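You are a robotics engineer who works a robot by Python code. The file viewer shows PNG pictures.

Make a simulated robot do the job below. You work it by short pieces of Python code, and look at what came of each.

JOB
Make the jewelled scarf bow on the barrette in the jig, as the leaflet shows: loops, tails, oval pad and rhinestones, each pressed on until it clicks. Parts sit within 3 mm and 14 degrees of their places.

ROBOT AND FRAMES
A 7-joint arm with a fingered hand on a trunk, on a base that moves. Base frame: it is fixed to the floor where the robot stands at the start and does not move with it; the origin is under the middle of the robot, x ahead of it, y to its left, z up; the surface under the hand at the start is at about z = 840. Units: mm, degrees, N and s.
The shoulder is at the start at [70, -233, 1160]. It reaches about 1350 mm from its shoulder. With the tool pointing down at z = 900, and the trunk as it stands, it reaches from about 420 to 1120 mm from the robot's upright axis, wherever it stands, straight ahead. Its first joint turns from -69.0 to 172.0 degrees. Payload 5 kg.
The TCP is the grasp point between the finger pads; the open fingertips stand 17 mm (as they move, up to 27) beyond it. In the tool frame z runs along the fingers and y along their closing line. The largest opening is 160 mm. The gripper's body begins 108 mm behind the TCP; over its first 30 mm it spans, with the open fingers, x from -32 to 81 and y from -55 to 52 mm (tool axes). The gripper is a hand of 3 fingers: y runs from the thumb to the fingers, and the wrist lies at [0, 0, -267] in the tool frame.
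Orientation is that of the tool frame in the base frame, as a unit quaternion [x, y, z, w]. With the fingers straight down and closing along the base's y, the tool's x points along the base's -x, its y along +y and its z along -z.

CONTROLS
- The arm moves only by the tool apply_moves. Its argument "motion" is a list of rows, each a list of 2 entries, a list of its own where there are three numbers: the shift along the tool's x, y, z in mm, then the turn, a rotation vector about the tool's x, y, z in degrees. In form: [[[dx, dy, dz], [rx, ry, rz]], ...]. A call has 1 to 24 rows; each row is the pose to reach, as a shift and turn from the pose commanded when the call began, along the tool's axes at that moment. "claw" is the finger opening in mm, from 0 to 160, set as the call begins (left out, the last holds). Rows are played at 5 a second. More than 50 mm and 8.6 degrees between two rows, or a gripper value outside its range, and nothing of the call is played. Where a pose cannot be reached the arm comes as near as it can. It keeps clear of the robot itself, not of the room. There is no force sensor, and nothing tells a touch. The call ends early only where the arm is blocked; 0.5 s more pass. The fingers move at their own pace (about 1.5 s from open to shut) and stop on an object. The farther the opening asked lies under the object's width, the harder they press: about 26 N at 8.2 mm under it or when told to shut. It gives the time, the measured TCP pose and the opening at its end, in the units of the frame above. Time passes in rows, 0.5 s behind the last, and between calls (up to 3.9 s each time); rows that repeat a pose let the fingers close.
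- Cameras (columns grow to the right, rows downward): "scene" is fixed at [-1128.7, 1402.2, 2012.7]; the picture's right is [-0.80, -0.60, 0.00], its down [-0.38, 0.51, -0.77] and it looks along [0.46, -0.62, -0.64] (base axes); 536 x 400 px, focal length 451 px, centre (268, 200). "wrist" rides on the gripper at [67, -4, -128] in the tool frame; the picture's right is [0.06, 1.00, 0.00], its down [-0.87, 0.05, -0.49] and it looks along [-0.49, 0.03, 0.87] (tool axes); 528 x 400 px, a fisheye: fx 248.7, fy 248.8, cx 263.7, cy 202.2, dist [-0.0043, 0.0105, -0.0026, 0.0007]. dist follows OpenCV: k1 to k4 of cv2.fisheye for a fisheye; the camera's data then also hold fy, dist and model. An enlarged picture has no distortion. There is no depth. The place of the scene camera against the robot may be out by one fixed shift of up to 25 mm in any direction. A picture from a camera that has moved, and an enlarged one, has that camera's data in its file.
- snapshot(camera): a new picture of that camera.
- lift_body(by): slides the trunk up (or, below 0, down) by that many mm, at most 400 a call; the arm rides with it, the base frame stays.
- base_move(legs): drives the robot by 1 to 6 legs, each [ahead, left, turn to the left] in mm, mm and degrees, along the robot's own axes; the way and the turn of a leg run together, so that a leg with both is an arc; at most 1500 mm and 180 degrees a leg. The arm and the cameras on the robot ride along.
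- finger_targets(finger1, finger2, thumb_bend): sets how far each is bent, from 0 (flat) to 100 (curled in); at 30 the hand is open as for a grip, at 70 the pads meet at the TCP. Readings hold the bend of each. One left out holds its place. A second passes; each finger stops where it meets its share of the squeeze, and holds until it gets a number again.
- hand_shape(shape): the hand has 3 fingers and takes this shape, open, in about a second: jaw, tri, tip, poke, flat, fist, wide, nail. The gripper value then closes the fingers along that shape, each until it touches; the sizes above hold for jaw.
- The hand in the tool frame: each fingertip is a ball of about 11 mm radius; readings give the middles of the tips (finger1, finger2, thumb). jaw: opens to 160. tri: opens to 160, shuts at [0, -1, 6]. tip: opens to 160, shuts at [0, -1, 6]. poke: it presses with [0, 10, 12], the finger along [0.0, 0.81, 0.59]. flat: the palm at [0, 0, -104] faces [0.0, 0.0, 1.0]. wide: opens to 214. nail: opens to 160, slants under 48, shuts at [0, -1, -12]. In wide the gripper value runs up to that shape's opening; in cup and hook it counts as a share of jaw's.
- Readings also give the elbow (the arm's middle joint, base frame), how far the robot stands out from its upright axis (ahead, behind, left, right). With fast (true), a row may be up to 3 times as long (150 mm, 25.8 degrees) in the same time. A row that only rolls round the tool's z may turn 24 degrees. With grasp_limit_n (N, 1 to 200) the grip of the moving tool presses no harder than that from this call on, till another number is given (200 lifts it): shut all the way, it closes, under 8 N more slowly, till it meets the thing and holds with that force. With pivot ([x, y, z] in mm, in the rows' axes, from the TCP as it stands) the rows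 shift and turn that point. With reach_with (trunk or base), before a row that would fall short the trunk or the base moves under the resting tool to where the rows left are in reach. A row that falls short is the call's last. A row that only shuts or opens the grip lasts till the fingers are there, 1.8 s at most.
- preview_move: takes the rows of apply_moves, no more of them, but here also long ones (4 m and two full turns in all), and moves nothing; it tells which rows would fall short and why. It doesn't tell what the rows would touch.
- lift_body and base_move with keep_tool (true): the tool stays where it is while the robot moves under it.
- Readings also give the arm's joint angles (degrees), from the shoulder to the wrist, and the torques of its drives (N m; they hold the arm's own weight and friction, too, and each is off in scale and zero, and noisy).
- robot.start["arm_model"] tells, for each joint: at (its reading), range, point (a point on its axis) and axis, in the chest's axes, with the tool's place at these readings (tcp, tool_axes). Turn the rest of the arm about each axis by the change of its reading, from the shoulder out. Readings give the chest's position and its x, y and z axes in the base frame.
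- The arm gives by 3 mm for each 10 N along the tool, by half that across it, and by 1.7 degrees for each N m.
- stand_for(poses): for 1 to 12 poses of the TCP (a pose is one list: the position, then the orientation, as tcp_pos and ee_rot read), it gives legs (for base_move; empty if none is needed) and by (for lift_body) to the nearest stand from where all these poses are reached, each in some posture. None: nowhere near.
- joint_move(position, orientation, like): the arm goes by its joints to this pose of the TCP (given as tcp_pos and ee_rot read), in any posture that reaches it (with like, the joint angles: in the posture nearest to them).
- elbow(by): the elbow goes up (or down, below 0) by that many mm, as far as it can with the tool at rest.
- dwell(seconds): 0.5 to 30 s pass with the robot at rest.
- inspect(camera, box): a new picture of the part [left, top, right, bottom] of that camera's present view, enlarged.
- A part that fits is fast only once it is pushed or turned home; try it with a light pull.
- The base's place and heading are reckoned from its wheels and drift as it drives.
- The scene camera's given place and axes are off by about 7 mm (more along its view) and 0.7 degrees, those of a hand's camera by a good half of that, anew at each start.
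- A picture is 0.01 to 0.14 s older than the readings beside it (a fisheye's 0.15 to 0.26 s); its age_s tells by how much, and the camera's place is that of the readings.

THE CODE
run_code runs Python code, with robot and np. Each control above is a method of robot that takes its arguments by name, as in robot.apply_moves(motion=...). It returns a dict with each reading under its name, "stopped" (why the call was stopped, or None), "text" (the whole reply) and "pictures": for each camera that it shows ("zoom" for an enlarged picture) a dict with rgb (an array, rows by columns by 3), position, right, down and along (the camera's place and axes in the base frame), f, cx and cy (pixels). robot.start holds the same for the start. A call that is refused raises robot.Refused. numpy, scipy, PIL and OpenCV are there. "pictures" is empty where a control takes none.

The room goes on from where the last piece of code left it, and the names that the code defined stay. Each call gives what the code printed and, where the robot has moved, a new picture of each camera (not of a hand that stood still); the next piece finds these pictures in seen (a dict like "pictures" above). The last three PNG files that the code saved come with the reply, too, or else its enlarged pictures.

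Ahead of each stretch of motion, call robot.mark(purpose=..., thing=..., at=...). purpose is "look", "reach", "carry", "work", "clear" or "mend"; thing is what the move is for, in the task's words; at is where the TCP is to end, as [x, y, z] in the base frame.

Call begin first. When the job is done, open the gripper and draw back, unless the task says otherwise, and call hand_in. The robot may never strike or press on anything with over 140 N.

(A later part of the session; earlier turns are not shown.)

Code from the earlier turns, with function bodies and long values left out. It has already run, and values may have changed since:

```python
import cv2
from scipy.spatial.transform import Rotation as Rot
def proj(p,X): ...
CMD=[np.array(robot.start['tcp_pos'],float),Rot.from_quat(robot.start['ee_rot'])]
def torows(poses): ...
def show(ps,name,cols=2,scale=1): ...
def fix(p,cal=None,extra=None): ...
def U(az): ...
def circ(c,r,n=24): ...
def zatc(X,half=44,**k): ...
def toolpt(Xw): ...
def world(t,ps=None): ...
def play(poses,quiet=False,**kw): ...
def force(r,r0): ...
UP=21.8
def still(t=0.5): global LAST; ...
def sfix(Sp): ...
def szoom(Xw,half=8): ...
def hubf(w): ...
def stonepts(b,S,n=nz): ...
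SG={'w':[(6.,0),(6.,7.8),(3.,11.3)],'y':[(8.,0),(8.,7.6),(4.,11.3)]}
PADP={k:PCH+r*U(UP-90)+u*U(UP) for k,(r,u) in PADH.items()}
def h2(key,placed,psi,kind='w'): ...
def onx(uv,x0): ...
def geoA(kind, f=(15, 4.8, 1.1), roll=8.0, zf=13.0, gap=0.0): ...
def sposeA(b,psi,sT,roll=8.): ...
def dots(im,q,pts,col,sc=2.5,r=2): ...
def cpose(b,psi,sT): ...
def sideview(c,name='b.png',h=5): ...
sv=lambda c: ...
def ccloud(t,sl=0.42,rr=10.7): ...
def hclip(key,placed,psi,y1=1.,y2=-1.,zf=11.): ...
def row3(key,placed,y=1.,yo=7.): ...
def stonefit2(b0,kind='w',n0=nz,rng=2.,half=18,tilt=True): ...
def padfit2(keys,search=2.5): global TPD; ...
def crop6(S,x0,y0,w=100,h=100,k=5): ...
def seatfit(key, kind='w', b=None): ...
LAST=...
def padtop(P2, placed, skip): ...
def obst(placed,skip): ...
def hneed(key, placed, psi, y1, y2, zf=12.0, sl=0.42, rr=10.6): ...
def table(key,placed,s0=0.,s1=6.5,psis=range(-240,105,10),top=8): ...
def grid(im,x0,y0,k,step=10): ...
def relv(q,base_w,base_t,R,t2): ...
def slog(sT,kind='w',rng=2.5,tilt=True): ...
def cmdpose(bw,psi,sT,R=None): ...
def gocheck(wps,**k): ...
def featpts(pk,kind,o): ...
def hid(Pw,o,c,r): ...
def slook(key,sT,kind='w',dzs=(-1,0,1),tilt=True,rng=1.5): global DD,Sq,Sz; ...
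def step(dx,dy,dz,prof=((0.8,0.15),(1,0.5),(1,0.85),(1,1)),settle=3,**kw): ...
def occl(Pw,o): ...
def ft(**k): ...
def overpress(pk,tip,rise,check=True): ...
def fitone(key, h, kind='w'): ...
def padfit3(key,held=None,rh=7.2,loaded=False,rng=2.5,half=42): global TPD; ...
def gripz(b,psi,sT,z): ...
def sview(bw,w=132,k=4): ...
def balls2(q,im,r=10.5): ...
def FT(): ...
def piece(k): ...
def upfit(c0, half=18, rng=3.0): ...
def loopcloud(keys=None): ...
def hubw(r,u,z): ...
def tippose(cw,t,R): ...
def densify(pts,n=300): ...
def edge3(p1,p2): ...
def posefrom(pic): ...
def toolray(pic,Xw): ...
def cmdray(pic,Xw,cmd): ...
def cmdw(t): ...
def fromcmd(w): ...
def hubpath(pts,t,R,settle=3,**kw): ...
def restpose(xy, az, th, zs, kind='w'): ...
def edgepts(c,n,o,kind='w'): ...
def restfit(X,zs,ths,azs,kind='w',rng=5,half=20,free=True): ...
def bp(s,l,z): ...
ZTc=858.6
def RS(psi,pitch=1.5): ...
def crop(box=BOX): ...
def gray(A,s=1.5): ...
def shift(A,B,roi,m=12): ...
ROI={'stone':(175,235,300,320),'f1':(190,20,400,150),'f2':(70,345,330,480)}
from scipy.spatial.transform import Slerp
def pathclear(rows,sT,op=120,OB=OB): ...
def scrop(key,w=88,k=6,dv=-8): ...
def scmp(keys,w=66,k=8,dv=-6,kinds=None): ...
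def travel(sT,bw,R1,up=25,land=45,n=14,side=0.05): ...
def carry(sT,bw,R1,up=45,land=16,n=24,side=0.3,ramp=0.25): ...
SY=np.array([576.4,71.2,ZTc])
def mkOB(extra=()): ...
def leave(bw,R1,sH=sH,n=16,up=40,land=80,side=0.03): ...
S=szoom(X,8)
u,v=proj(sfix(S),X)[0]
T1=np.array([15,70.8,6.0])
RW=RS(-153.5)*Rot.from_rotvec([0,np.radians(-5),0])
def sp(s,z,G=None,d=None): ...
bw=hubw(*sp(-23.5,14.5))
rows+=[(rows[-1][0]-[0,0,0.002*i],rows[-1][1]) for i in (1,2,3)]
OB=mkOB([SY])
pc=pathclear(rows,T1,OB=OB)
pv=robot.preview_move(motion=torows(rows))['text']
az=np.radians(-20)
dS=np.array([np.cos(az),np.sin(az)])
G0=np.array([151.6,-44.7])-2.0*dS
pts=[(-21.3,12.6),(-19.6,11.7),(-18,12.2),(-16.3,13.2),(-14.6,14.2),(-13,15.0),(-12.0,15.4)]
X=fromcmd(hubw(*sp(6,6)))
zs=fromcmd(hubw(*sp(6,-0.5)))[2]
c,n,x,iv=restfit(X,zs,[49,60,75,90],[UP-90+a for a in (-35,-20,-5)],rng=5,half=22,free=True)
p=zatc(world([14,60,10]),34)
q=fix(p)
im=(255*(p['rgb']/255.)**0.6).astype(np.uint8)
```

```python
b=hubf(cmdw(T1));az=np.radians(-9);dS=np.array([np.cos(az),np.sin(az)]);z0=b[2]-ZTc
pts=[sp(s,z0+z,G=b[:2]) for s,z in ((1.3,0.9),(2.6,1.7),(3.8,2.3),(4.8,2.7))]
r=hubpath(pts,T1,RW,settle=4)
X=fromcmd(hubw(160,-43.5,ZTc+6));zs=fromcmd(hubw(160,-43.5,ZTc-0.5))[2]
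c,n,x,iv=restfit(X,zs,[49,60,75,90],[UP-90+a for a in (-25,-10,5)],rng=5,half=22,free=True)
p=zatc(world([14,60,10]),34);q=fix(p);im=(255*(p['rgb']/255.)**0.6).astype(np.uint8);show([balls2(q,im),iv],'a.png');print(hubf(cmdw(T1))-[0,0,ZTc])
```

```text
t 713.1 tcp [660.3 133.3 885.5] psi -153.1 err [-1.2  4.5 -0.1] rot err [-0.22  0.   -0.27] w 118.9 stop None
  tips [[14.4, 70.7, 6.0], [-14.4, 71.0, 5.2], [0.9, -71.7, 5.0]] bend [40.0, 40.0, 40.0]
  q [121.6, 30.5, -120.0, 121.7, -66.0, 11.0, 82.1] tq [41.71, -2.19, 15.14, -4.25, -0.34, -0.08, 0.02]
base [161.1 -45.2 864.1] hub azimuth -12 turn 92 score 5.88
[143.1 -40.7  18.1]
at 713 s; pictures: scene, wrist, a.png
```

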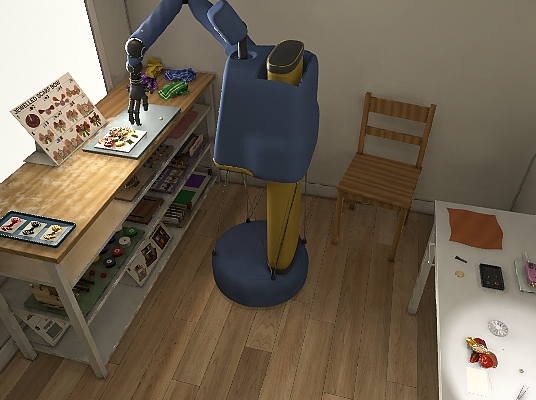

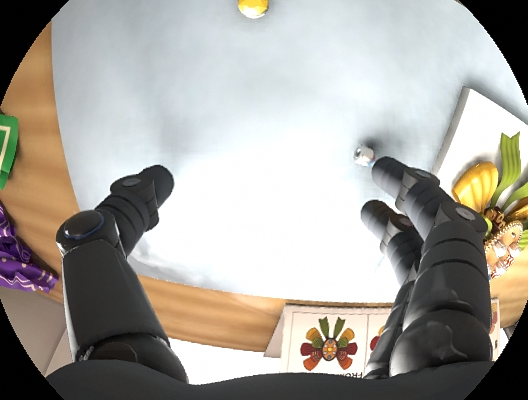

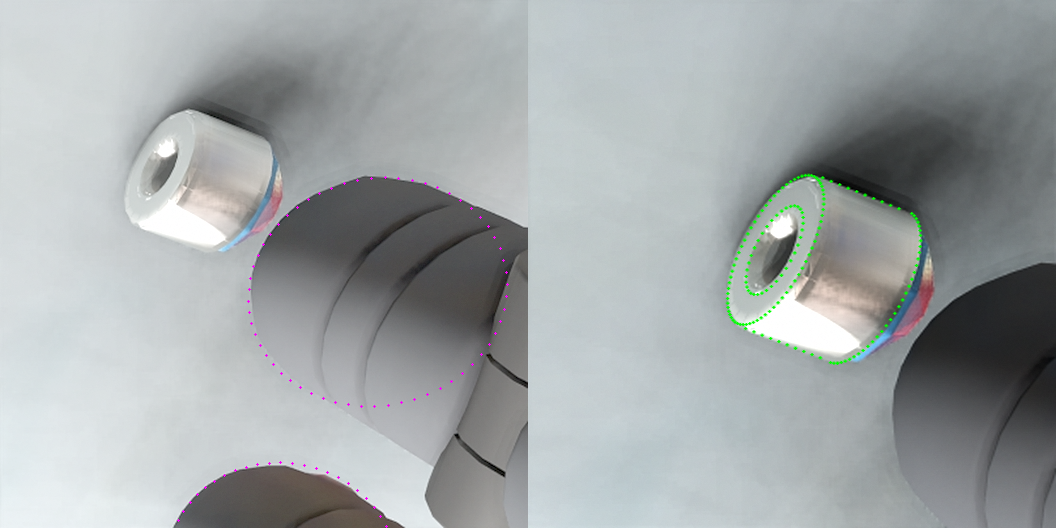

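```python
az=np.radians(-12);dS=np.array([np.cos(az),np.sin(az)]);G0=np.array([161.1,-45.2])
pts=[(-22,17),(-24.4,13.5),(-24.3,11.0),(-22.6,11.0),(-21,11.8),(-19,13.5),(-17,15.1),(-15,16.4),(-13,17.5),(-11,18.5),(-9,19.4),(-7,20.2),(-5,20.9),(-3.5,21.4)]
robot.mark(purpose='mend',thing='dropped blue rhinestone: tip it onto its base',at=list(map(float,tippose(hubw(*sp(*pts[-1])),T1,RW)[0])))
r=hubpath([sp(*a) for a in pts],T1,RW,settle=4)
p=zatc(world([14,60,12]),34);q=fix(p);im=(255*(p['rgb']/255.)**0.6).astype(np.uint8);show([balls2(q,im)],'a.png');print(hubf(cmdw(T1))-[0,0,ZTc])
```

```text
t 716.9 tcp [662.8 117.  889.9] psi -153.1 err [-0.6  3.2  1. ] rot err [-0.22  0.   -0.27] w 118.8 stop None
  tips [[14.4, 70.7, 6.0], [-14.4, 71.0, 5.2], [0.9, -71.7, 5.0]] bend [40.0, 40.0, 40.0]
  q [122.0, 32.3, -119.9, 122.5, -66.7, 11.1, 81.1] tq [43.14, -3.97, 15.64, -5.68, -0.42, -0.08, 0.04]
[157.7 -44.5  21.4]
at 717 s; pictures: scene, wrist, a.png
```

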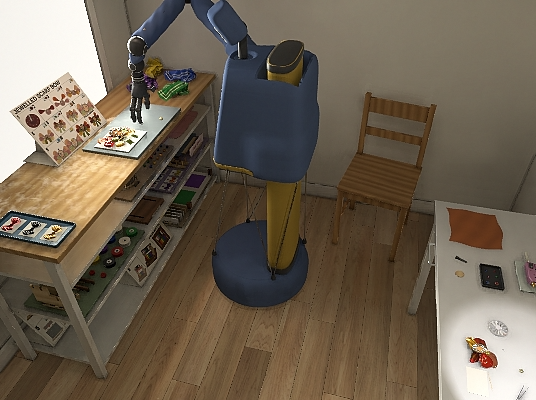

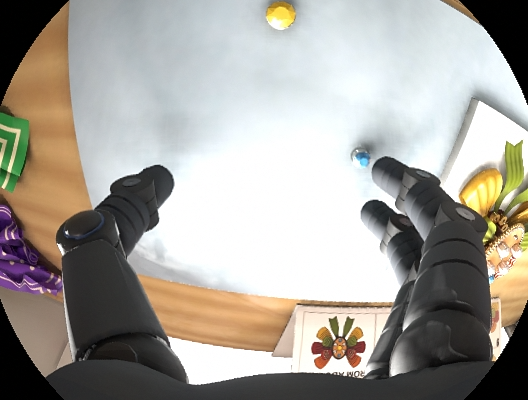

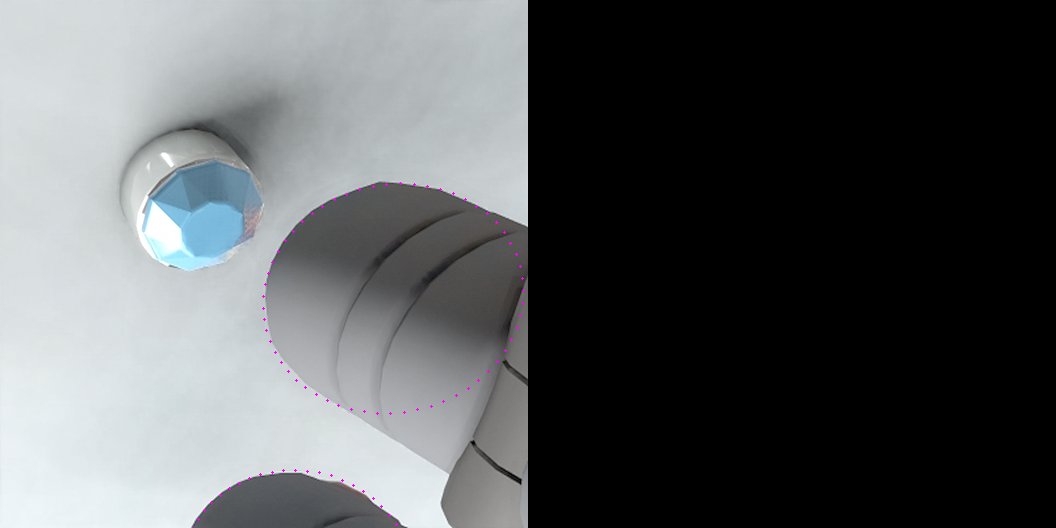

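```python
X=fromcmd(hubw(170,-47,ZTc-0.4));c,n,s,iv0=stonefit2(X,'w',rng=6,tilt=False);SB2=cmdw(toolpt(c));SB2[2]=ZTc;print(hubf(SB2),s)
Rk=RS(-153.5,2.3)
wp=[cmdpose(SB2,0,[0,71.2,6+25.],R=Rk),cmdpose(SB2,0,[0,71.3,6+14.6],R=Rk)]
p0=CMD[0].copy();sl=Slerp([0,1],Rot.concatenate([CMD[1],Rk]))
rows=[(p0+[0,0,4]+0.1*(wp[0][0]-p0),sl(0.2)),(p0+[0,0,4]+0.5*(wp[0][0]-p0),sl(0.6)),(wp[0][0]+0.08*(p0-wp[0][0])+[0,0,0.5],sl(0.95)),(0.6*wp[0][0]+0.4*wp[1][0],Rk),(0.1*wp[0][0]+0.9*wp[1][0]+[0,0,0.7],Rk),(wp[1][0]+[0,0,0.7],Rk),(wp[1][0]+[0,0,0.698],Rk),(wp[1][0]+[0,0,0.696],Rk)]
print(pathclear(rows,np.array([0,71,20.]),OB=np.vstack([circ(SB2+[0,0,h],r_,24) for h,r_ in((11.3,3),(9.5,4.5),(7.8,6))]))[:,:5])
robot.mark(purpose='reach',thing='blue rhinestone (second)',at=list(map(float,rows[-1][0])))
r=play(rows);R0=r
t,iv=slog([0,71.3,21.3],tilt=False,rng=2.5);show([iv0,iv],'a.png')
```

```text
[170.7 -44.5 858.6] 6.562817245255114
[[157.9 -30.1 871.5   6.   21.6]
 [163.5 -36.6 872.4   6.4  16. ]
 [169.4 -43.2 869.9   6.6   8.4]
 [170.7 -44.5 865.4   4.3   4.3]
 [171.  -44.4 861.    1.4   1.4]
 [171.  -44.4 859.9   0.7   0.7]
 [171.  -44.4 859.9   0.7   0.7]
 [171.  -44.4 859.9   0.7   0.7]]
t 718.7 tcp [654.5  98.2 882. ] psi -153.5 err [-0.7  2.7 -0.5] rot err [-0.08  0.05  0.01] w 118.8 stop None
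  tips [[14.4, 70.7, 6.0], [-14.4, 71.0, 5.2], [0.9, -71.7, 5.0]] bend [40.0, 40.0, 40.0]
  q [121.8, 32.2, -121.1, 121.5, -67.7, 15.5, 79.7] tq [42.19, -3.61, 14.29, -5.17, -0.38, -0.01, 0.13]
stone [ 0.19 71.03 21.31] tilt [ 0.1 -2.1] score 6.44
at 719 s; pictures: scene, wrist, a.png
```

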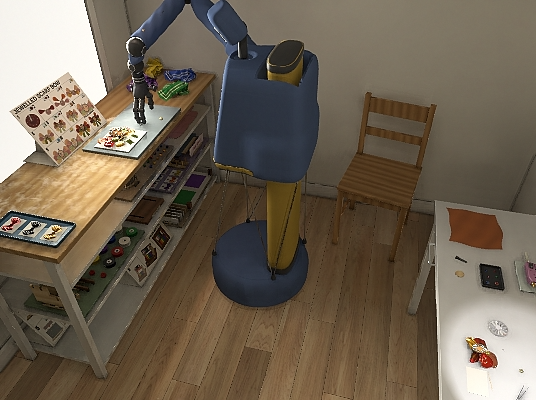

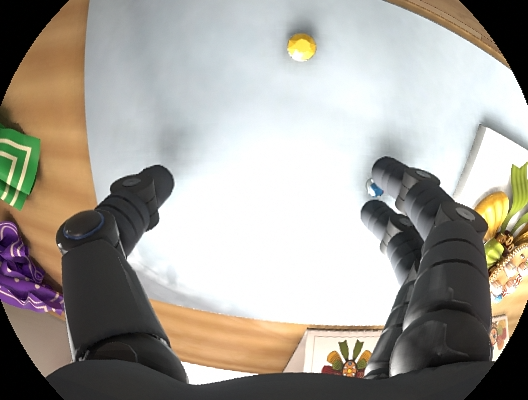

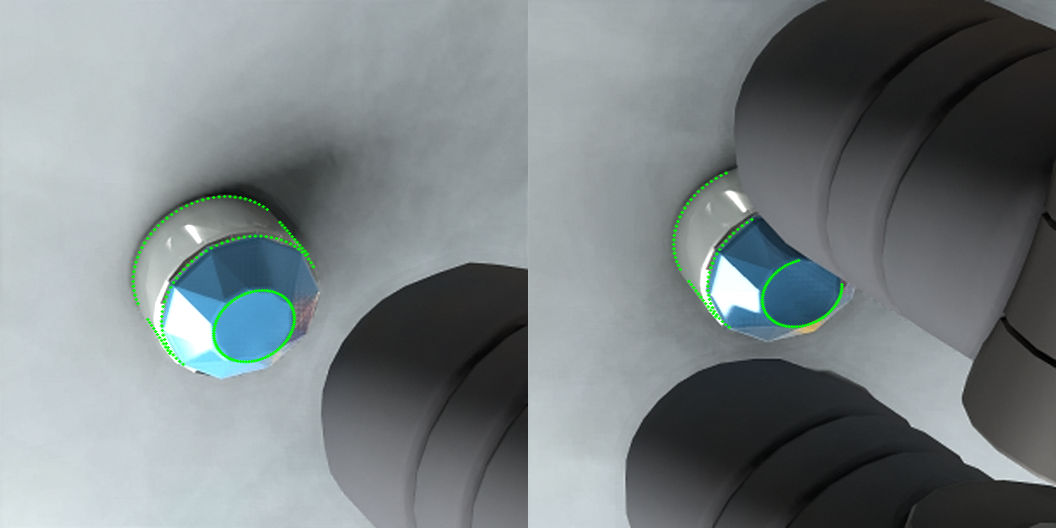

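```python
robot.mark(purpose='reach',thing='blue rhinestone (second): clip between two fingers',at=list(map(float,CMD[0]-[0,0,11.7])))
r=step(0.15,-0.45,-11.7,prof=((1,0.06),(1,0.3),(1,0.55),(1,0.78),(1,0.94),(1,1)),settle=0);print(force(r,R0))
t,iv0=slog([0,71,17],tilt=False,rng=2);A0=crop();ims=[iv0]
p0,Rc=CMD[0].copy(),CMD[1]
if abs(t[1]-71)<1.3 and abs(t[0]-0.2)<0.6:
    robot.mark(purpose='carry',thing='blue rhinestone (second): lift',at=list(map(float,p0+[0,0,12])))
    r=play([(p0+[0,0,z],Rc) for z in (1,2.5,4,5.5,7,8.5,10,11.5,12,12.001)]);print(force(r,R0))
    t,iv=slog([0,71,18.0],tilt=True,rng=2.5);A=crop();ims.append(iv)
show(ims,'a.png')
```

```text
t 720.0 tcp [654.3  97.8 876.7] psi -153.0 err [-1.   2.8  5.9] rot err [-1.49  0.06 -0.46] w 119.6 stop None
  tips [[15.1, 69.9, 6.0], [-14.5, 69.8, 5.9], [0.9, -71.7, 5.0]] bend [40.0, 40.0, 40.0]
  q [121.0, 33.2, -121.0, 121.5, -66.8, 15.0, 78.8] tq [33.88, -3.37, 11.38, -3.46, -0.18, -0.89, 0.47]
[-2.8 -0.3 14.5]
stone [ 0.64 70.55 17.01] tilt [ 0.1 -0.7] score 6.17
t 722.3 tcp [653.6  96.4 881.7] psi -153.3 err [-1.7  1.4 -1.1] rot err [-0.19  0.02 -0.21] w 119.1 stop None
  tips [[15.1, 69.9, 6.0], [-15.3, 71.0, 5.2], [0.9, -71.7, 5.0]] bend [40.0, 40.0, 40.0]
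  q [121.6, 32.4, -120.8, 121.6, -68.0, 15.4, 79.7] tq [41.61, -2.13, 13.83, -5.07, -0.32, 0.14, 0.19]
[0.4 0.  0.8]
stone [ 0.53 70.25 18.02] tilt [ 1.3 -6.4] score 6.45
at 722 s; pictures: scene, wrist, a.png
```

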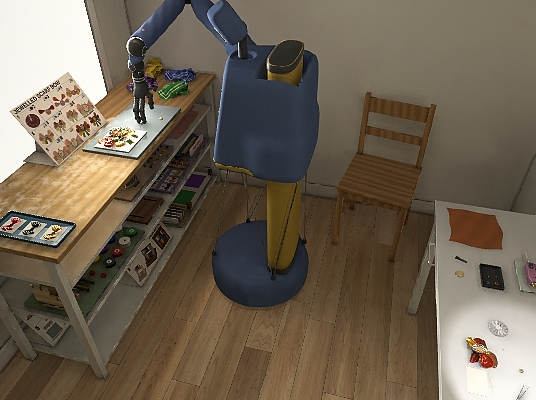

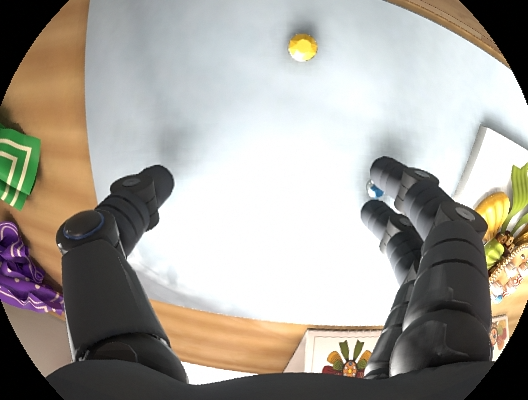

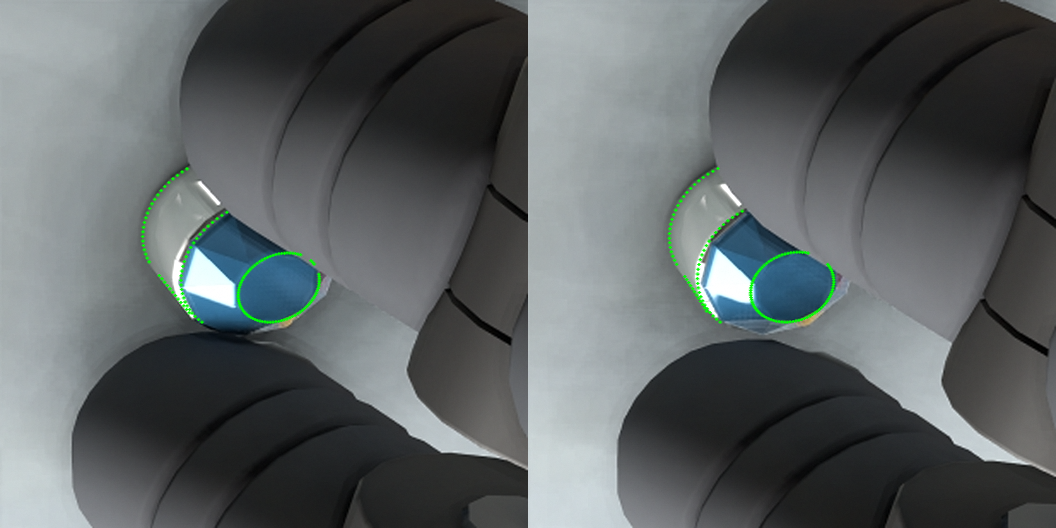

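```python
ims=[A]
for i in range(2):
    still(0.8);B=crop();ims.append(B);print(LAST['time'],{k:shift(A,B,v) for k,v in ROI.items()},LAST['fingertips'][:2])
t,iv=slog([0.5,70.5,18.0],tilt=True,rng=2.5)
S=szoom(SB2+[0,0,8],8);u,v=proj(sfix(S),SB2+[0,0,8])[0];ims.append((255*(crop6(S,int(u)-78,int(v)-66,132,132,4)/255.)**0.6).astype(np.uint8))
show(ims,'a.png',cols=2)
```

```text
723.1 {'stone': array([ 0.5, -0.5]), 'f1': array([ 8.8, -0.3]), 'f2': array([0., 0.])} [[15.1, 69.9, 6.0], [-15.3, 71.0, 5.2]]
723.9 {'stone': array([ 0.3, -0.4]), 'f1': array([ 8.8, -0.3]), 'f2': array([0., 0.])} [[15.1, 69.9, 6.0], [-15.3, 71.0, 5.2]]
stone [ 0.63 70.22 18.  ] tilt [ 1.8 -4.9] score 6.46
at 724 s; pictures: scene, wrist, a.png
```

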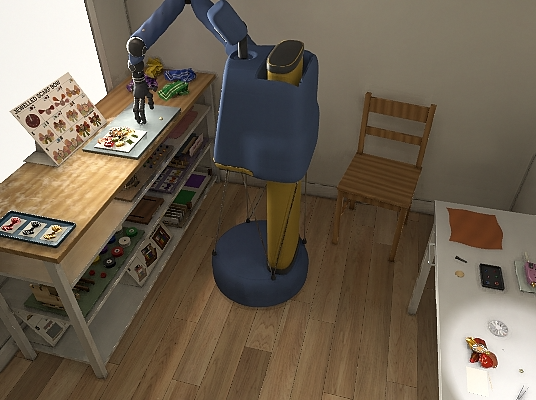

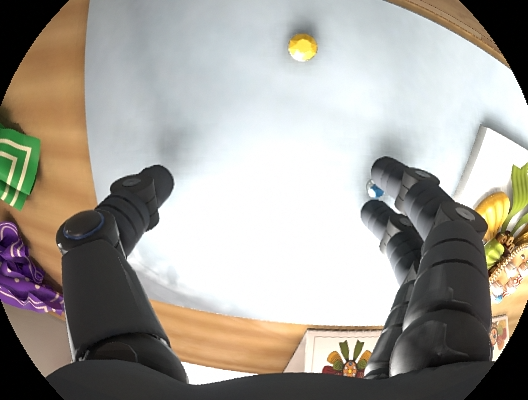

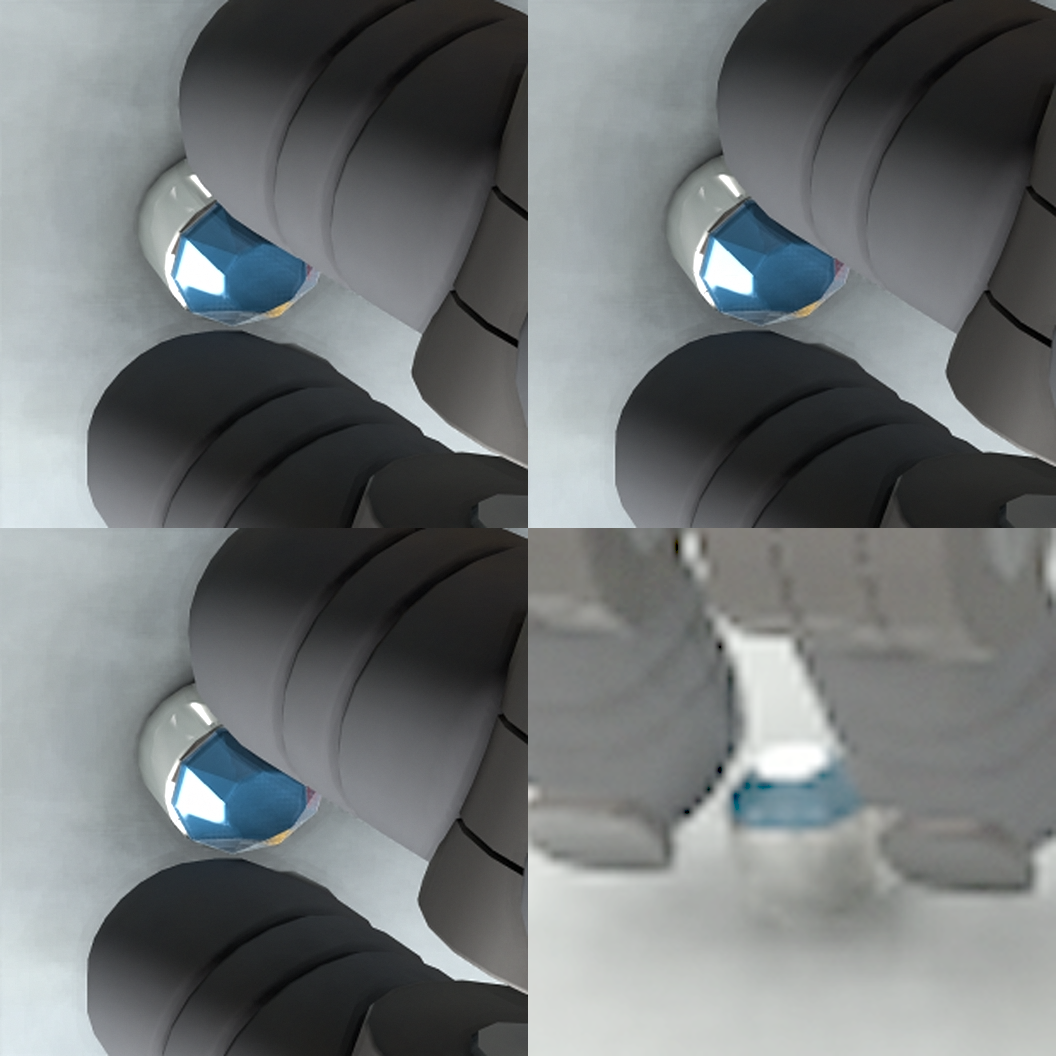

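```python
t,iv0=slog([-0.8,71.7,21.1],tilt=False,rng=2)
robot.mark(purpose='mend',thing='blue rhinestone (second): clip it again',at=list(map(float,CMD[0]-[0,0,7.5])))
r=step(t[0]-0.05,t[1]-71.6,-0.7,prof=((1,0.5),(1,1)),settle=1);R0=r
t,iv1=slog([0,71.5,20.5],tilt=False,rng=2);show([iv0,iv1],'a.png')
```

```text
stone [-0.6  71.54 21.11] tilt [ 0.1 -2.2] score 6.40
t 724.6 tcp [655.1  97.3 882.1] psi -153.5 err [-0.8  2.1 -0. ] rot err [-0.08  0.05  0.01] w 119.4 stop None
  tips [[15.1, 69.9, 6.0], [-15.3, 71.0, 5.2], [0.9, -71.7, 5.0]] bend [40.0, 40.0, 40.0]
  q [121.6, 32.4, -120.8, 121.4, -68.0, 15.4, 79.5] tq [41.51, -2.58, 16.25, -5.15, -0.32, -0.17, 0.15]
stone [ 0.62 72.25 20.47] tilt [ 0.1 -2.1] score 5.99
at 725 s; pictures: scene, wrist, a.png
```

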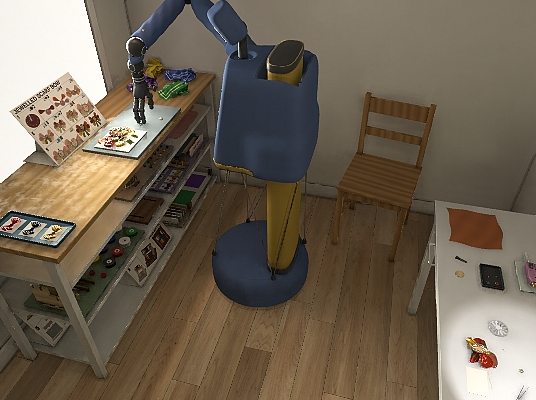

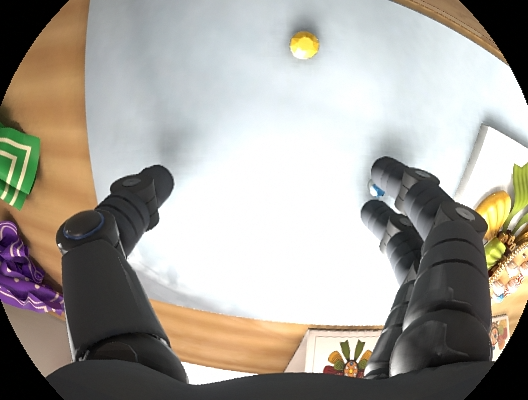

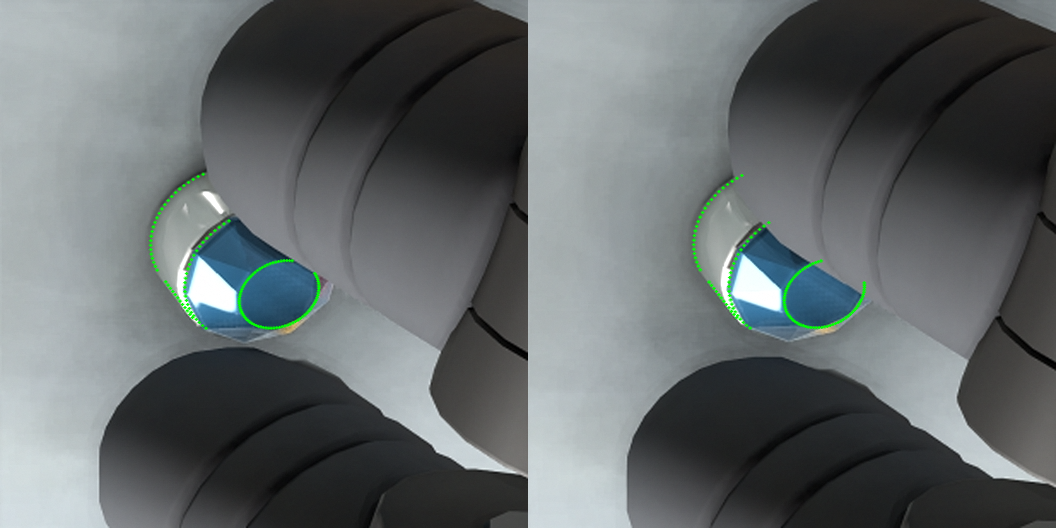

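```python
r=step(0.4,0.7,-6.7,prof=((1,0.05),(1,0.35),(1,0.7),(1,0.93),(1,1)),settle=0);print(force(r,R0))
t,iv0=slog([0,71,17],tilt=False,rng=2);A0=crop();ims=[iv0]
p0,Rc=CMD[0].copy(),CMD[1]
if abs(t[1]-71)<1.0 and abs(t[0]-0.3)<0.6:
    robot.mark(purpose='carry',thing='blue rhinestone (second): lift',at=list(map(float,p0+[0,0,9])))
    r=play([(p0+[0,0,z],Rc) for z in (2,4.2,6.5,8.5,9,9.001)]);print(force(r,R0))
    t,iv=slog([0,71,18.3],tilt=True,rng=2.5);A=crop();ims.append(iv)
show(ims,'a.png')
```

```text
t 725.7 tcp [654.9  98.3 877.6] psi -153.3 err [-0.4  2.6  2.2] rot err [-0.66  0.03 -0.21] w 118.6 stop None
  tips [[15.1, 69.9, 6.0], [-15.3, 71.0, 5.2], [0.9, -71.7, 5.0]] bend [40.0, 40.0, 40.0]
  q [121.1, 32.6, -120.7, 121.5, -67.6, 15.0, 79.4] tq [39.9, -3.22, 12.55, -4.13, -0.36, -0.22, 0.26]
[-0.1  0.5  4.6]
stone [ 0.28 70.05 17.03] tilt [-0.  -1.6] score 6.33
t 727.1 tcp [653.7  99.8 882.6] psi -153.3 err [-1.6  4.1 -1.8] rot err [-0.05 -0.06 -0.21] w 120.4 stop None
  tips [[15.1, 69.9, 6.0], [-15.0, 70.4, 7.0], [0.9, -71.7, 5.0]] bend [40.0, 40.0, 40.0]
  q [122.2, 32.2, -121.2, 121.5, -67.7, 15.8, 79.7] tq [42.42, -3.75, 14.7, -3.93, -0.47, 0.19, 0.23]
[ 1.6  0.4 -0.7]
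stone [ 0.62 70.14 18.33] tilt [-3.2 -1.7] score 6.60
at 727 s; pictures: scene, wrist, a.png
```

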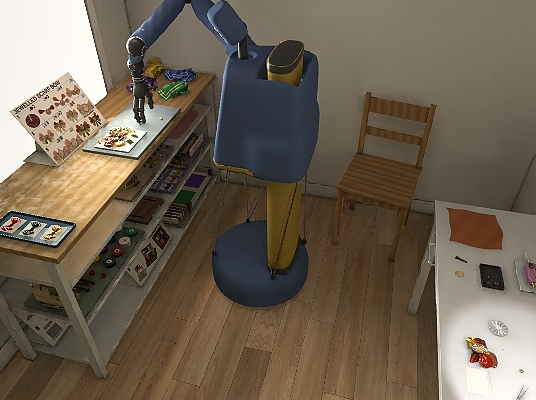

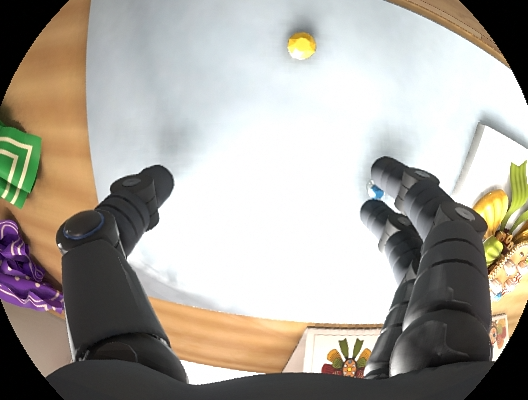

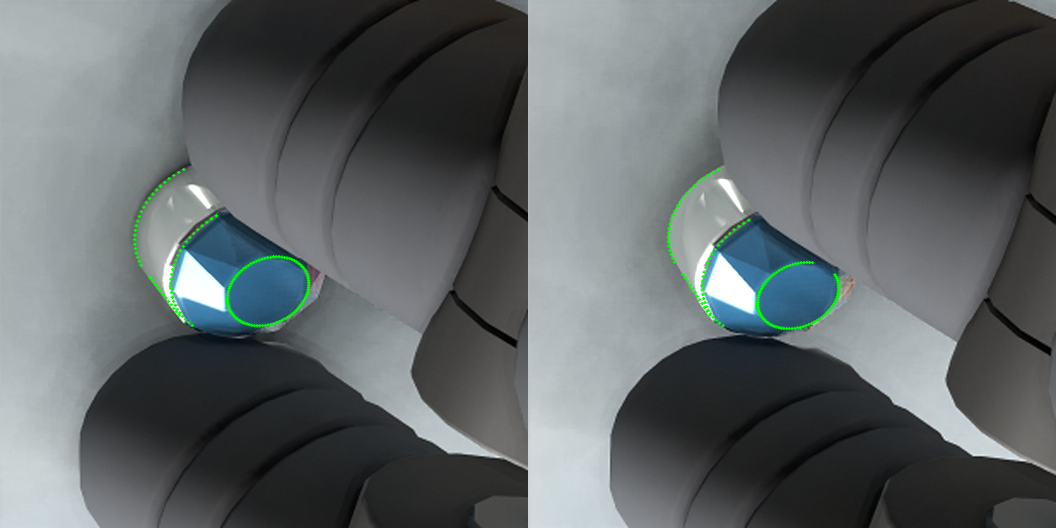

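```python
P_=A;quiet=0
for i in range(8):
    still(0.7);B=crop();d={k:shift(P_,B,v) for k,v in ROI.items()};print(LAST['time'],{k:shift(A,B,v) for k,v in ROI.items()},LAST['fingertips'][:2]);P_=B
    quiet=quiet+1 if max(np.abs(v).max() for v in d.values())<0.7 else 0
    if quiet>=3:break
t,iv=slog([0.3,70.5,18.3],tilt=True,rng=2.5);show([A,B,iv],'a.png',cols=3)
```

```text
727.9 {'stone': array([ 7.7, -0.7]), 'f1': array([ 6.3, -4.6]), 'f2': array([7.9, 5.1])} [[15.6, 71.0, 5.9], [-15.0, 70.8, 5.7]]
728.8 {'stone': array([2.9, 1.3]), 'f1': array([-1. , -2.8]), 'f2': array([7.8, 5.1])} [[14.8, 69.7, 5.9], [-15.0, 70.8, 5.7]]
729.6 {'stone': array([ 4.2, -4. ]), 'f1': array([ 4.9, -7.3]), 'f2': array([0.4, 5.5])} [[14.9, 70.8, 5.9], [-14.9, 69.4, 6.6]]
730.5 {'stone': array([-2.,  2.]), 'f1': array([-8.8, -3.6]), 'f2': array([7.7, 5. ])} [[14.6, 70.7, 6.5], [-15.1, 70.5, 6.4]]
731.2 {'stone': array([-0.5,  0.1]), 'f1': array([-1. ,  0.9]), 'f2': array([0.4, 5.5])} [[14.6, 70.7, 6.5], [-14.7, 69.8, 6.7]]
731.9 {'stone': array([ 2.4, -5. ]), 'f1': array([ 3.7, -9.3]), 'f2': array([0.3, 5.3])} [[14.8, 71.0, 6.9], [-14.7, 69.8, 6.7]]
732.7 {'stone': array([-1.1, -3.4]), 'f1': array([-2.9, -6.9]), 'f2': array([0.1, 5.3])} [[14.4, 69.8, 6.9], [-14.7, 69.8, 6.7]]
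733.4 {'stone': array([-1.6, -3.8]), 'f1': array([-2.2, -8.2]), 'f2': array([0.1, 5.3])} [[14.4, 69.8, 6.9], [-14.7, 69.8, 6.7]]
stone [-0.13 69.94 18.32] tilt [ 2.7 -2.3] score 6.54
at 733 s; pictures: scene, wrist, a.png
```

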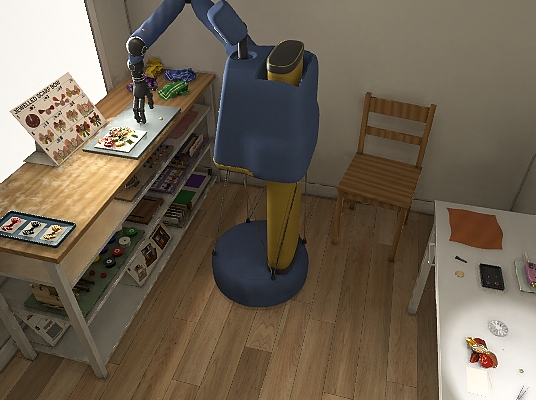

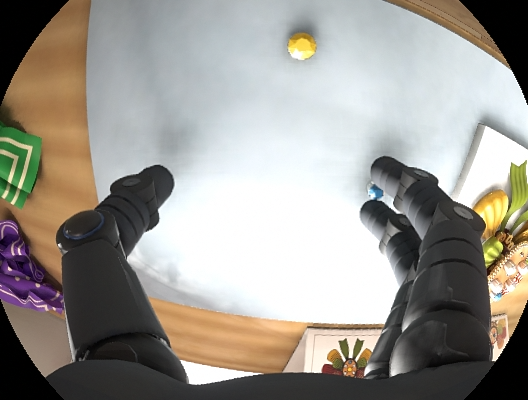

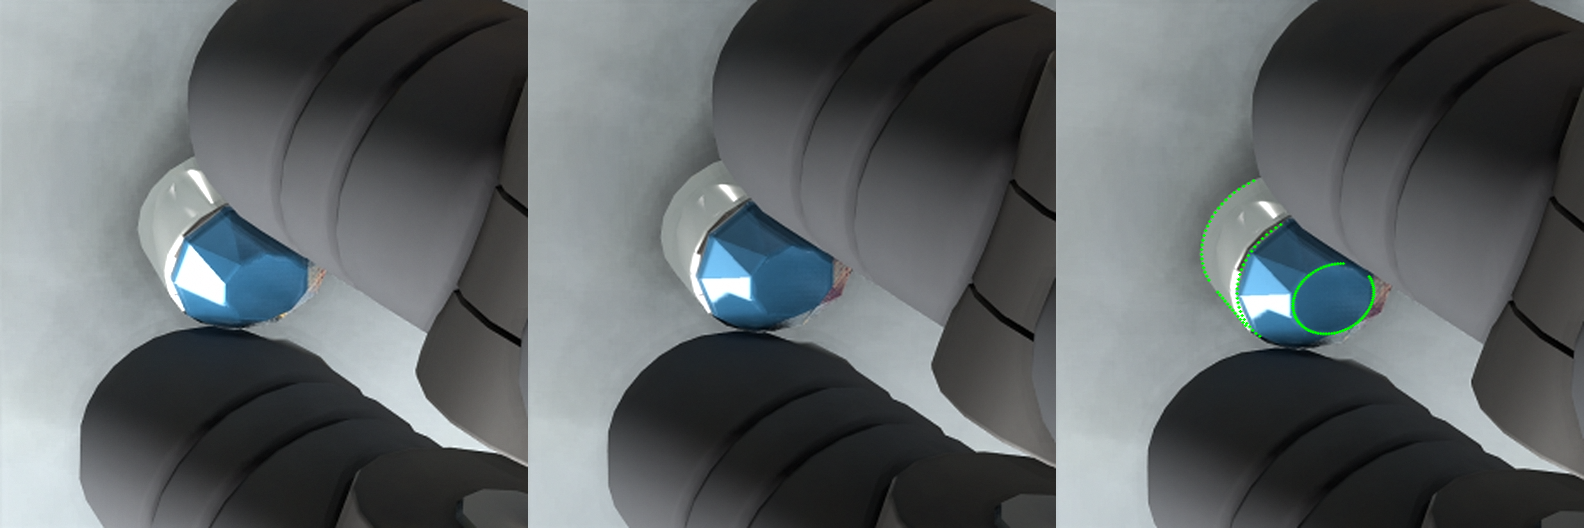

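```python
quiet=0
for i in range(6):
    still(0.7);B=crop();d={k:shift(P_,B,v) for k,v in ROI.items()};print(LAST['time'],{k:shift(A,B,v) for k,v in ROI.items()},LAST['fingertips'][:2]);P_=B
    quiet=quiet+1 if max(np.abs(v).max() for v in d.values())<0.9 else 0
    if quiet>=2:break
t,iv=slog([0.,70.3,18.3],tilt=True,rng=2.5);show([A,B,iv],'a.png',cols=3)
```

```text
734.1 {'stone': array([-1.1, -3.4]), 'f1': array([-2.2, -8.2]), 'f2': array([0.1, 5.3])} [[14.4, 69.8, 6.9], [-14.7, 69.8, 6.7]]
734.8 {'stone': array([-1.6, -3.8]), 'f1': array([-2.2, -8.2]), 'f2': array([0.1, 5.3])} [[14.4, 69.8, 6.9], [-14.7, 69.8, 6.7]]
stone [-0.19 69.98 18.31] tilt [ 2.9 -2.3] score 6.61
at 735 s; pictures: scene, wrist, a.png
```

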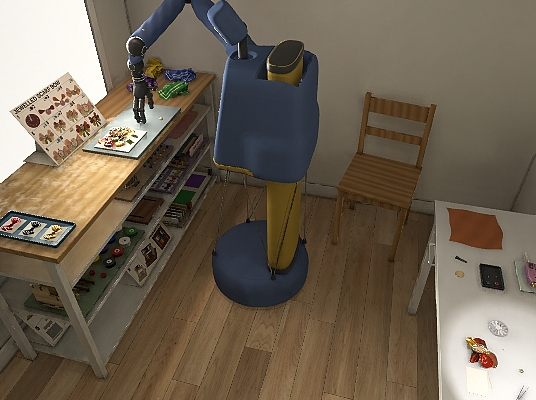

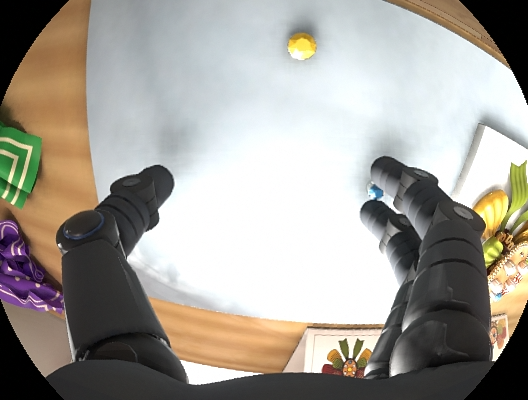

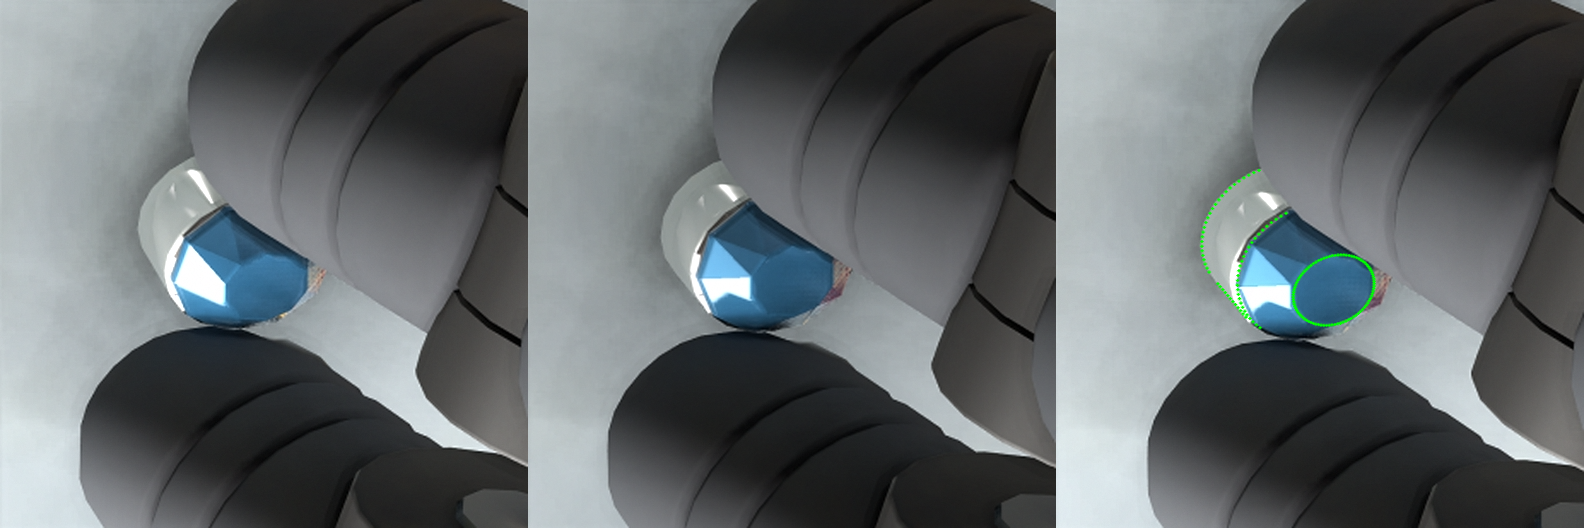

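```python
sT=np.array([0.1,71.1,18.3]);tg=PADP['B']+[1.0,0.9,-3.35+7.8]+1.65*U(-153.5)+0.45*U(-153.5-90)
rows=carry(sT,tg,RS(-153.5,2.0),up=45,land=34,side=0.1,n=22,ramp=0.25)
OB=mkOB([SY]);pc=pathclear(rows,sT,OB=OB);print(pc[6:]);pv=robot.preview_move(motion=torows(rows))['text'];print(pv)
if 'every row is in reach' in pv and pc[:,3:6].min()>2.2:
    robot.mark(purpose='carry',thing='blue rhinestone (second) to bottom pad peg',at=list(map(float,rows[-1][0])))
    r=play(rows+[(rows[-1][0]-[0,0,0.002*i],rows[-1][1]) for i in (1,2)]);B=crop();print({k:shift(A,B,v) for k,v in ROI.items()})
    tS,nS=slook('B',[0,70.3,18.3])
```

```text
[[134.3 -40.4 899.2  54.9  43.3  94.5  50.  185.6]
 [124.1 -39.3 903.8  48.7  38.5  94.5  43.9 187. ]
 [113.7 -38.1 907.8  43.4  35.   95.4  38.9 188.1]
 [103.2 -36.9 911.3  39.2  33.2  96.9  35.3 188.8]
 [ 92.4 -35.7 914.3  36.4  33.3  99.3  32.3 189.4]
 [ 81.6 -34.5 916.8  35.4  28.7 102.4  29.4 189.6]
 [ 70.6 -33.3 918.9  32.5  25.1 106.2  23.9 189.6]
 [ 59.6 -32.1 920.4  29.3  23.7 110.5  20.5 189.3]
 [ 48.5 -30.9 921.3  27.6  24.7 104.8  19.8 188.7]
 [ 37.4 -29.6 921.4  27.3  17.6  95.4  21.2 187.7]
 [ 26.3 -28.4 920.6  26.3  11.8  85.7  14.3 186.2]
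 [ 16.  -27.2 918.5  22.5   8.9  76.2   9.6 184.1]
 [  7.8 -26.3 915.1  17.6   6.6  67.7   8.3 181.5]
 [  2.7 -25.8 911.1  13.1   5.9  61.3   4.  179. ]
 [  0.6 -25.5 908.2  10.6   2.7  57.8   1.2 177.3]
 [  0.2 -25.5 907.4   9.9   1.8  57.    0.4 176.9]]
every row is in reach
fingertips at the last pose, as now bent (base frame): [[564.0, 319.0, 918.0], [591.0, 333.0, 919.0], [641.0, 199.0, 925.0]]
at 735 s; pictures: scene, wrist
```

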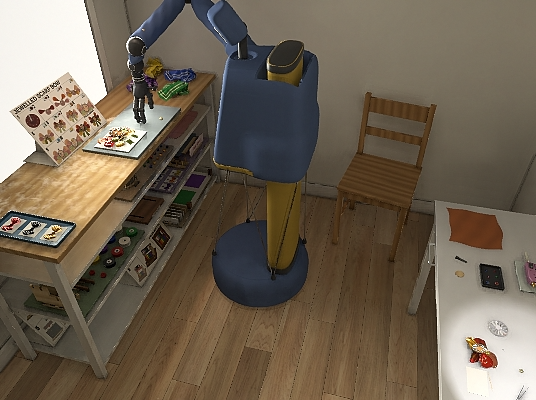

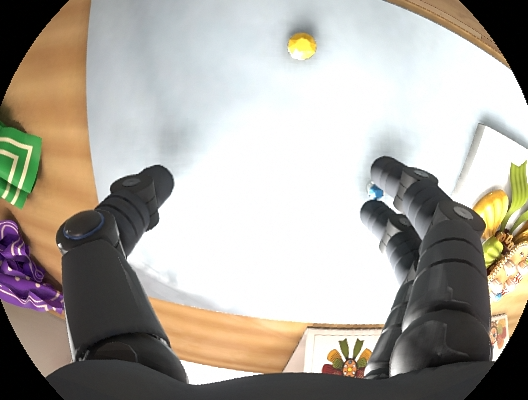

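```python
rows=carry(sT,tg+[0,0,0.5],RS(-153.5,2.0),up=45,land=34,side=0.1,n=22,ramp=0.25)
robot.mark(purpose='carry',thing='blue rhinestone (second) to bottom pad peg',at=list(map(float,rows[-1][0])))
r=play(rows+[(rows[-1][0]-[0,0,0.002*i],rows[-1][1]) for i in (1,2)]);B=crop();print({k:shift(A,B,v) for k,v in ROI.items()})
tS,nS=slook('B',[0,70.3,18.3])
```

```text
t 739.7 tcp [607.7 262.8 927.7] psi -153.4 err [-1.9  1.9 -0.8] rot err [ 0.11  0.02 -0.1 ] w 119.8 stop None
  tips [[14.4, 69.8, 6.9], [-14.7, 69.8, 6.7], [0.9, -71.7, 5.0]] bend [40.0, 40.0, 40.0]
  q [121.1, 16.2, -113.4, 111.8, -68.5, 22.4, 88.1] tq [45.32, 1.87, 15.02, -6.17, -0.3, 0.03, -0.06]
{'stone': array([-2.1, -4.1]), 'f1': array([-3.1, -9. ]), 'f2': array([-0.9,  6.2])}
pad fit [ 0.61  2.06  0.06 -0.39] score 5.30 509 pts; B peg in tool [-0.89 70.37 23.03]
stone base [-0.29 69.96 18.3 ] axis (tool x,y) [ 3.5 -0.3] 6.59
-1 base minus seat (tool x, tool y, up) [0.16 0.26 7.09]
0 base minus seat (tool x, tool y, up) [ 0.6  -0.22  8.09]
1 base minus seat (tool x, tool y, up) [ 1.04 -0.71  9.09]
at 740 s; pictures: scene, wrist, b.png, a.png
```

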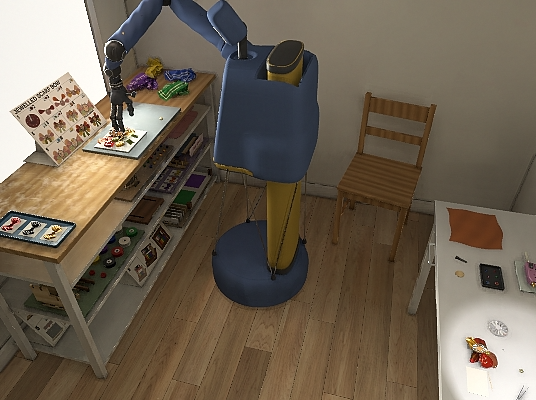

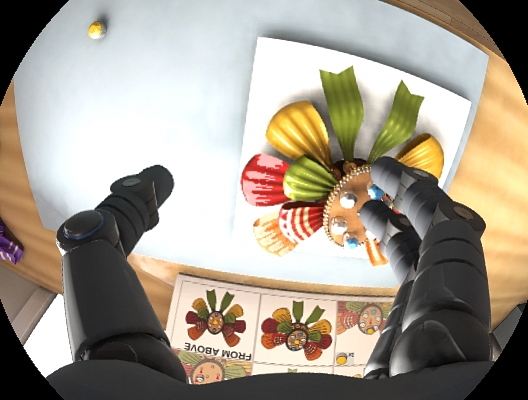

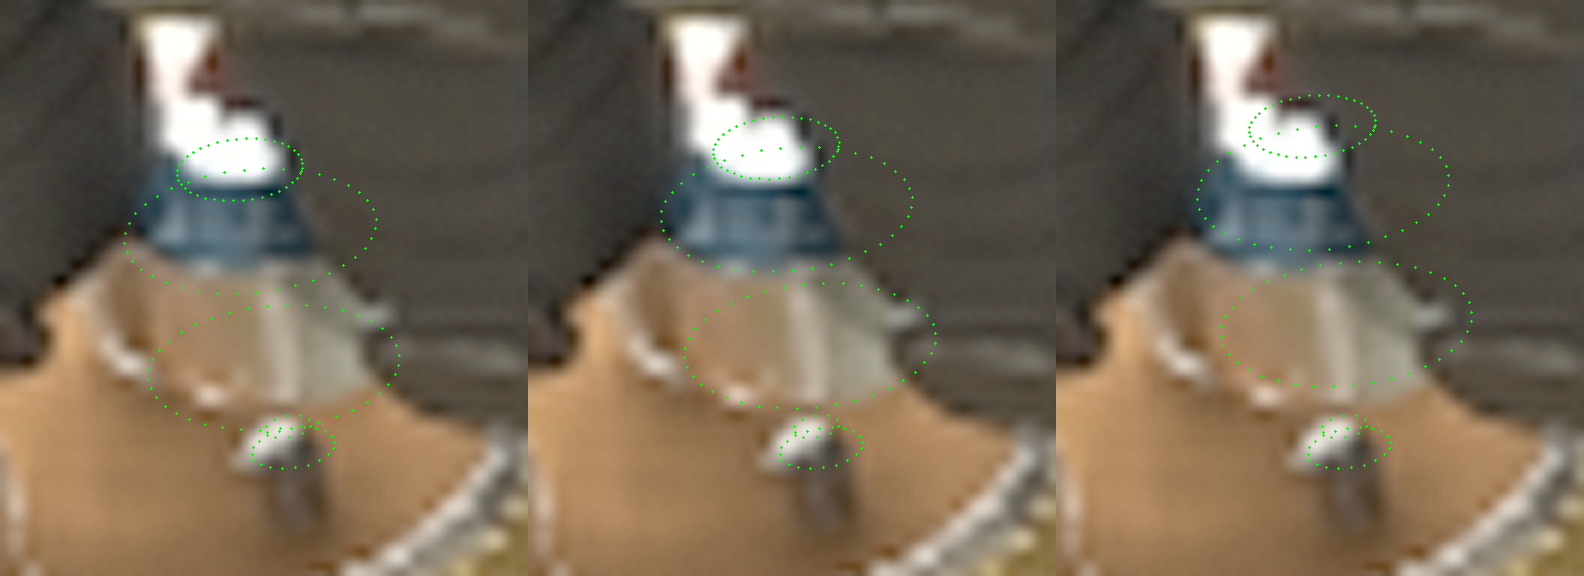

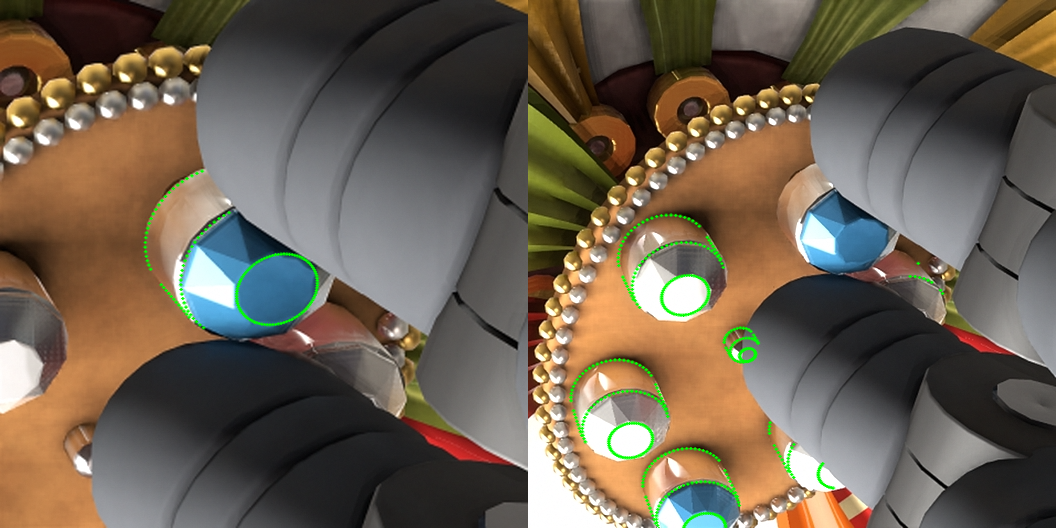

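```python
R0=LAST;C0=crop()
r=step(-0.7,-0.05,-3.9,prof=((0.7,0.2),(1,0.5),(1,0.85),(1,1)),settle=2);print(force(r,R0))
B=crop();print({k:shift(C0,B,v) for k,v in ROI.items()})
tS,nS=slook('B',[-0.3,70,18.3])
```

```text
t 741.1 tcp [609.7 263.  924.3] psi -153.3 err [-0.6  1.9 -0.3] rot err [ 0.22  0.05 -0.21] w 119.8 stop None
  tips [[14.4, 69.8, 6.9], [-14.7, 69.8, 6.7], [0.9, -71.7, 5.0]] bend [40.0, 40.0, 40.0]
  q [120.8, 16.2, -113.5, 111.7, -68.4, 22.0, 88.1] tq [45.63, 4.38, 15.02, -6.17, -0.35, -0.05, 0.15]
[-0.4  0.4 -0.7]
{'stone': array([ 0., -0.]), 'f1': array([0.1, 0.1]), 'f2': array([-0.1,  0.1])}
pad fit [ 0.66  1.78  0.49 -0.58] score 5.55 468 pts; B peg in tool [-0.43 70.3  19.55]
stone base [-0.3  69.95 18.29] axis (tool x,y) [ 3.7 -0.4] 6.76
-1 base minus seat (tool x, tool y, up) [-0.32  0.19  3.62]
0 base minus seat (tool x, tool y, up) [ 0.12 -0.3   4.62]
1 base minus seat (tool x, tool y, up) [ 0.57 -0.79  5.62]
at 741 s; pictures: scene, wrist, b.png, a.png
```

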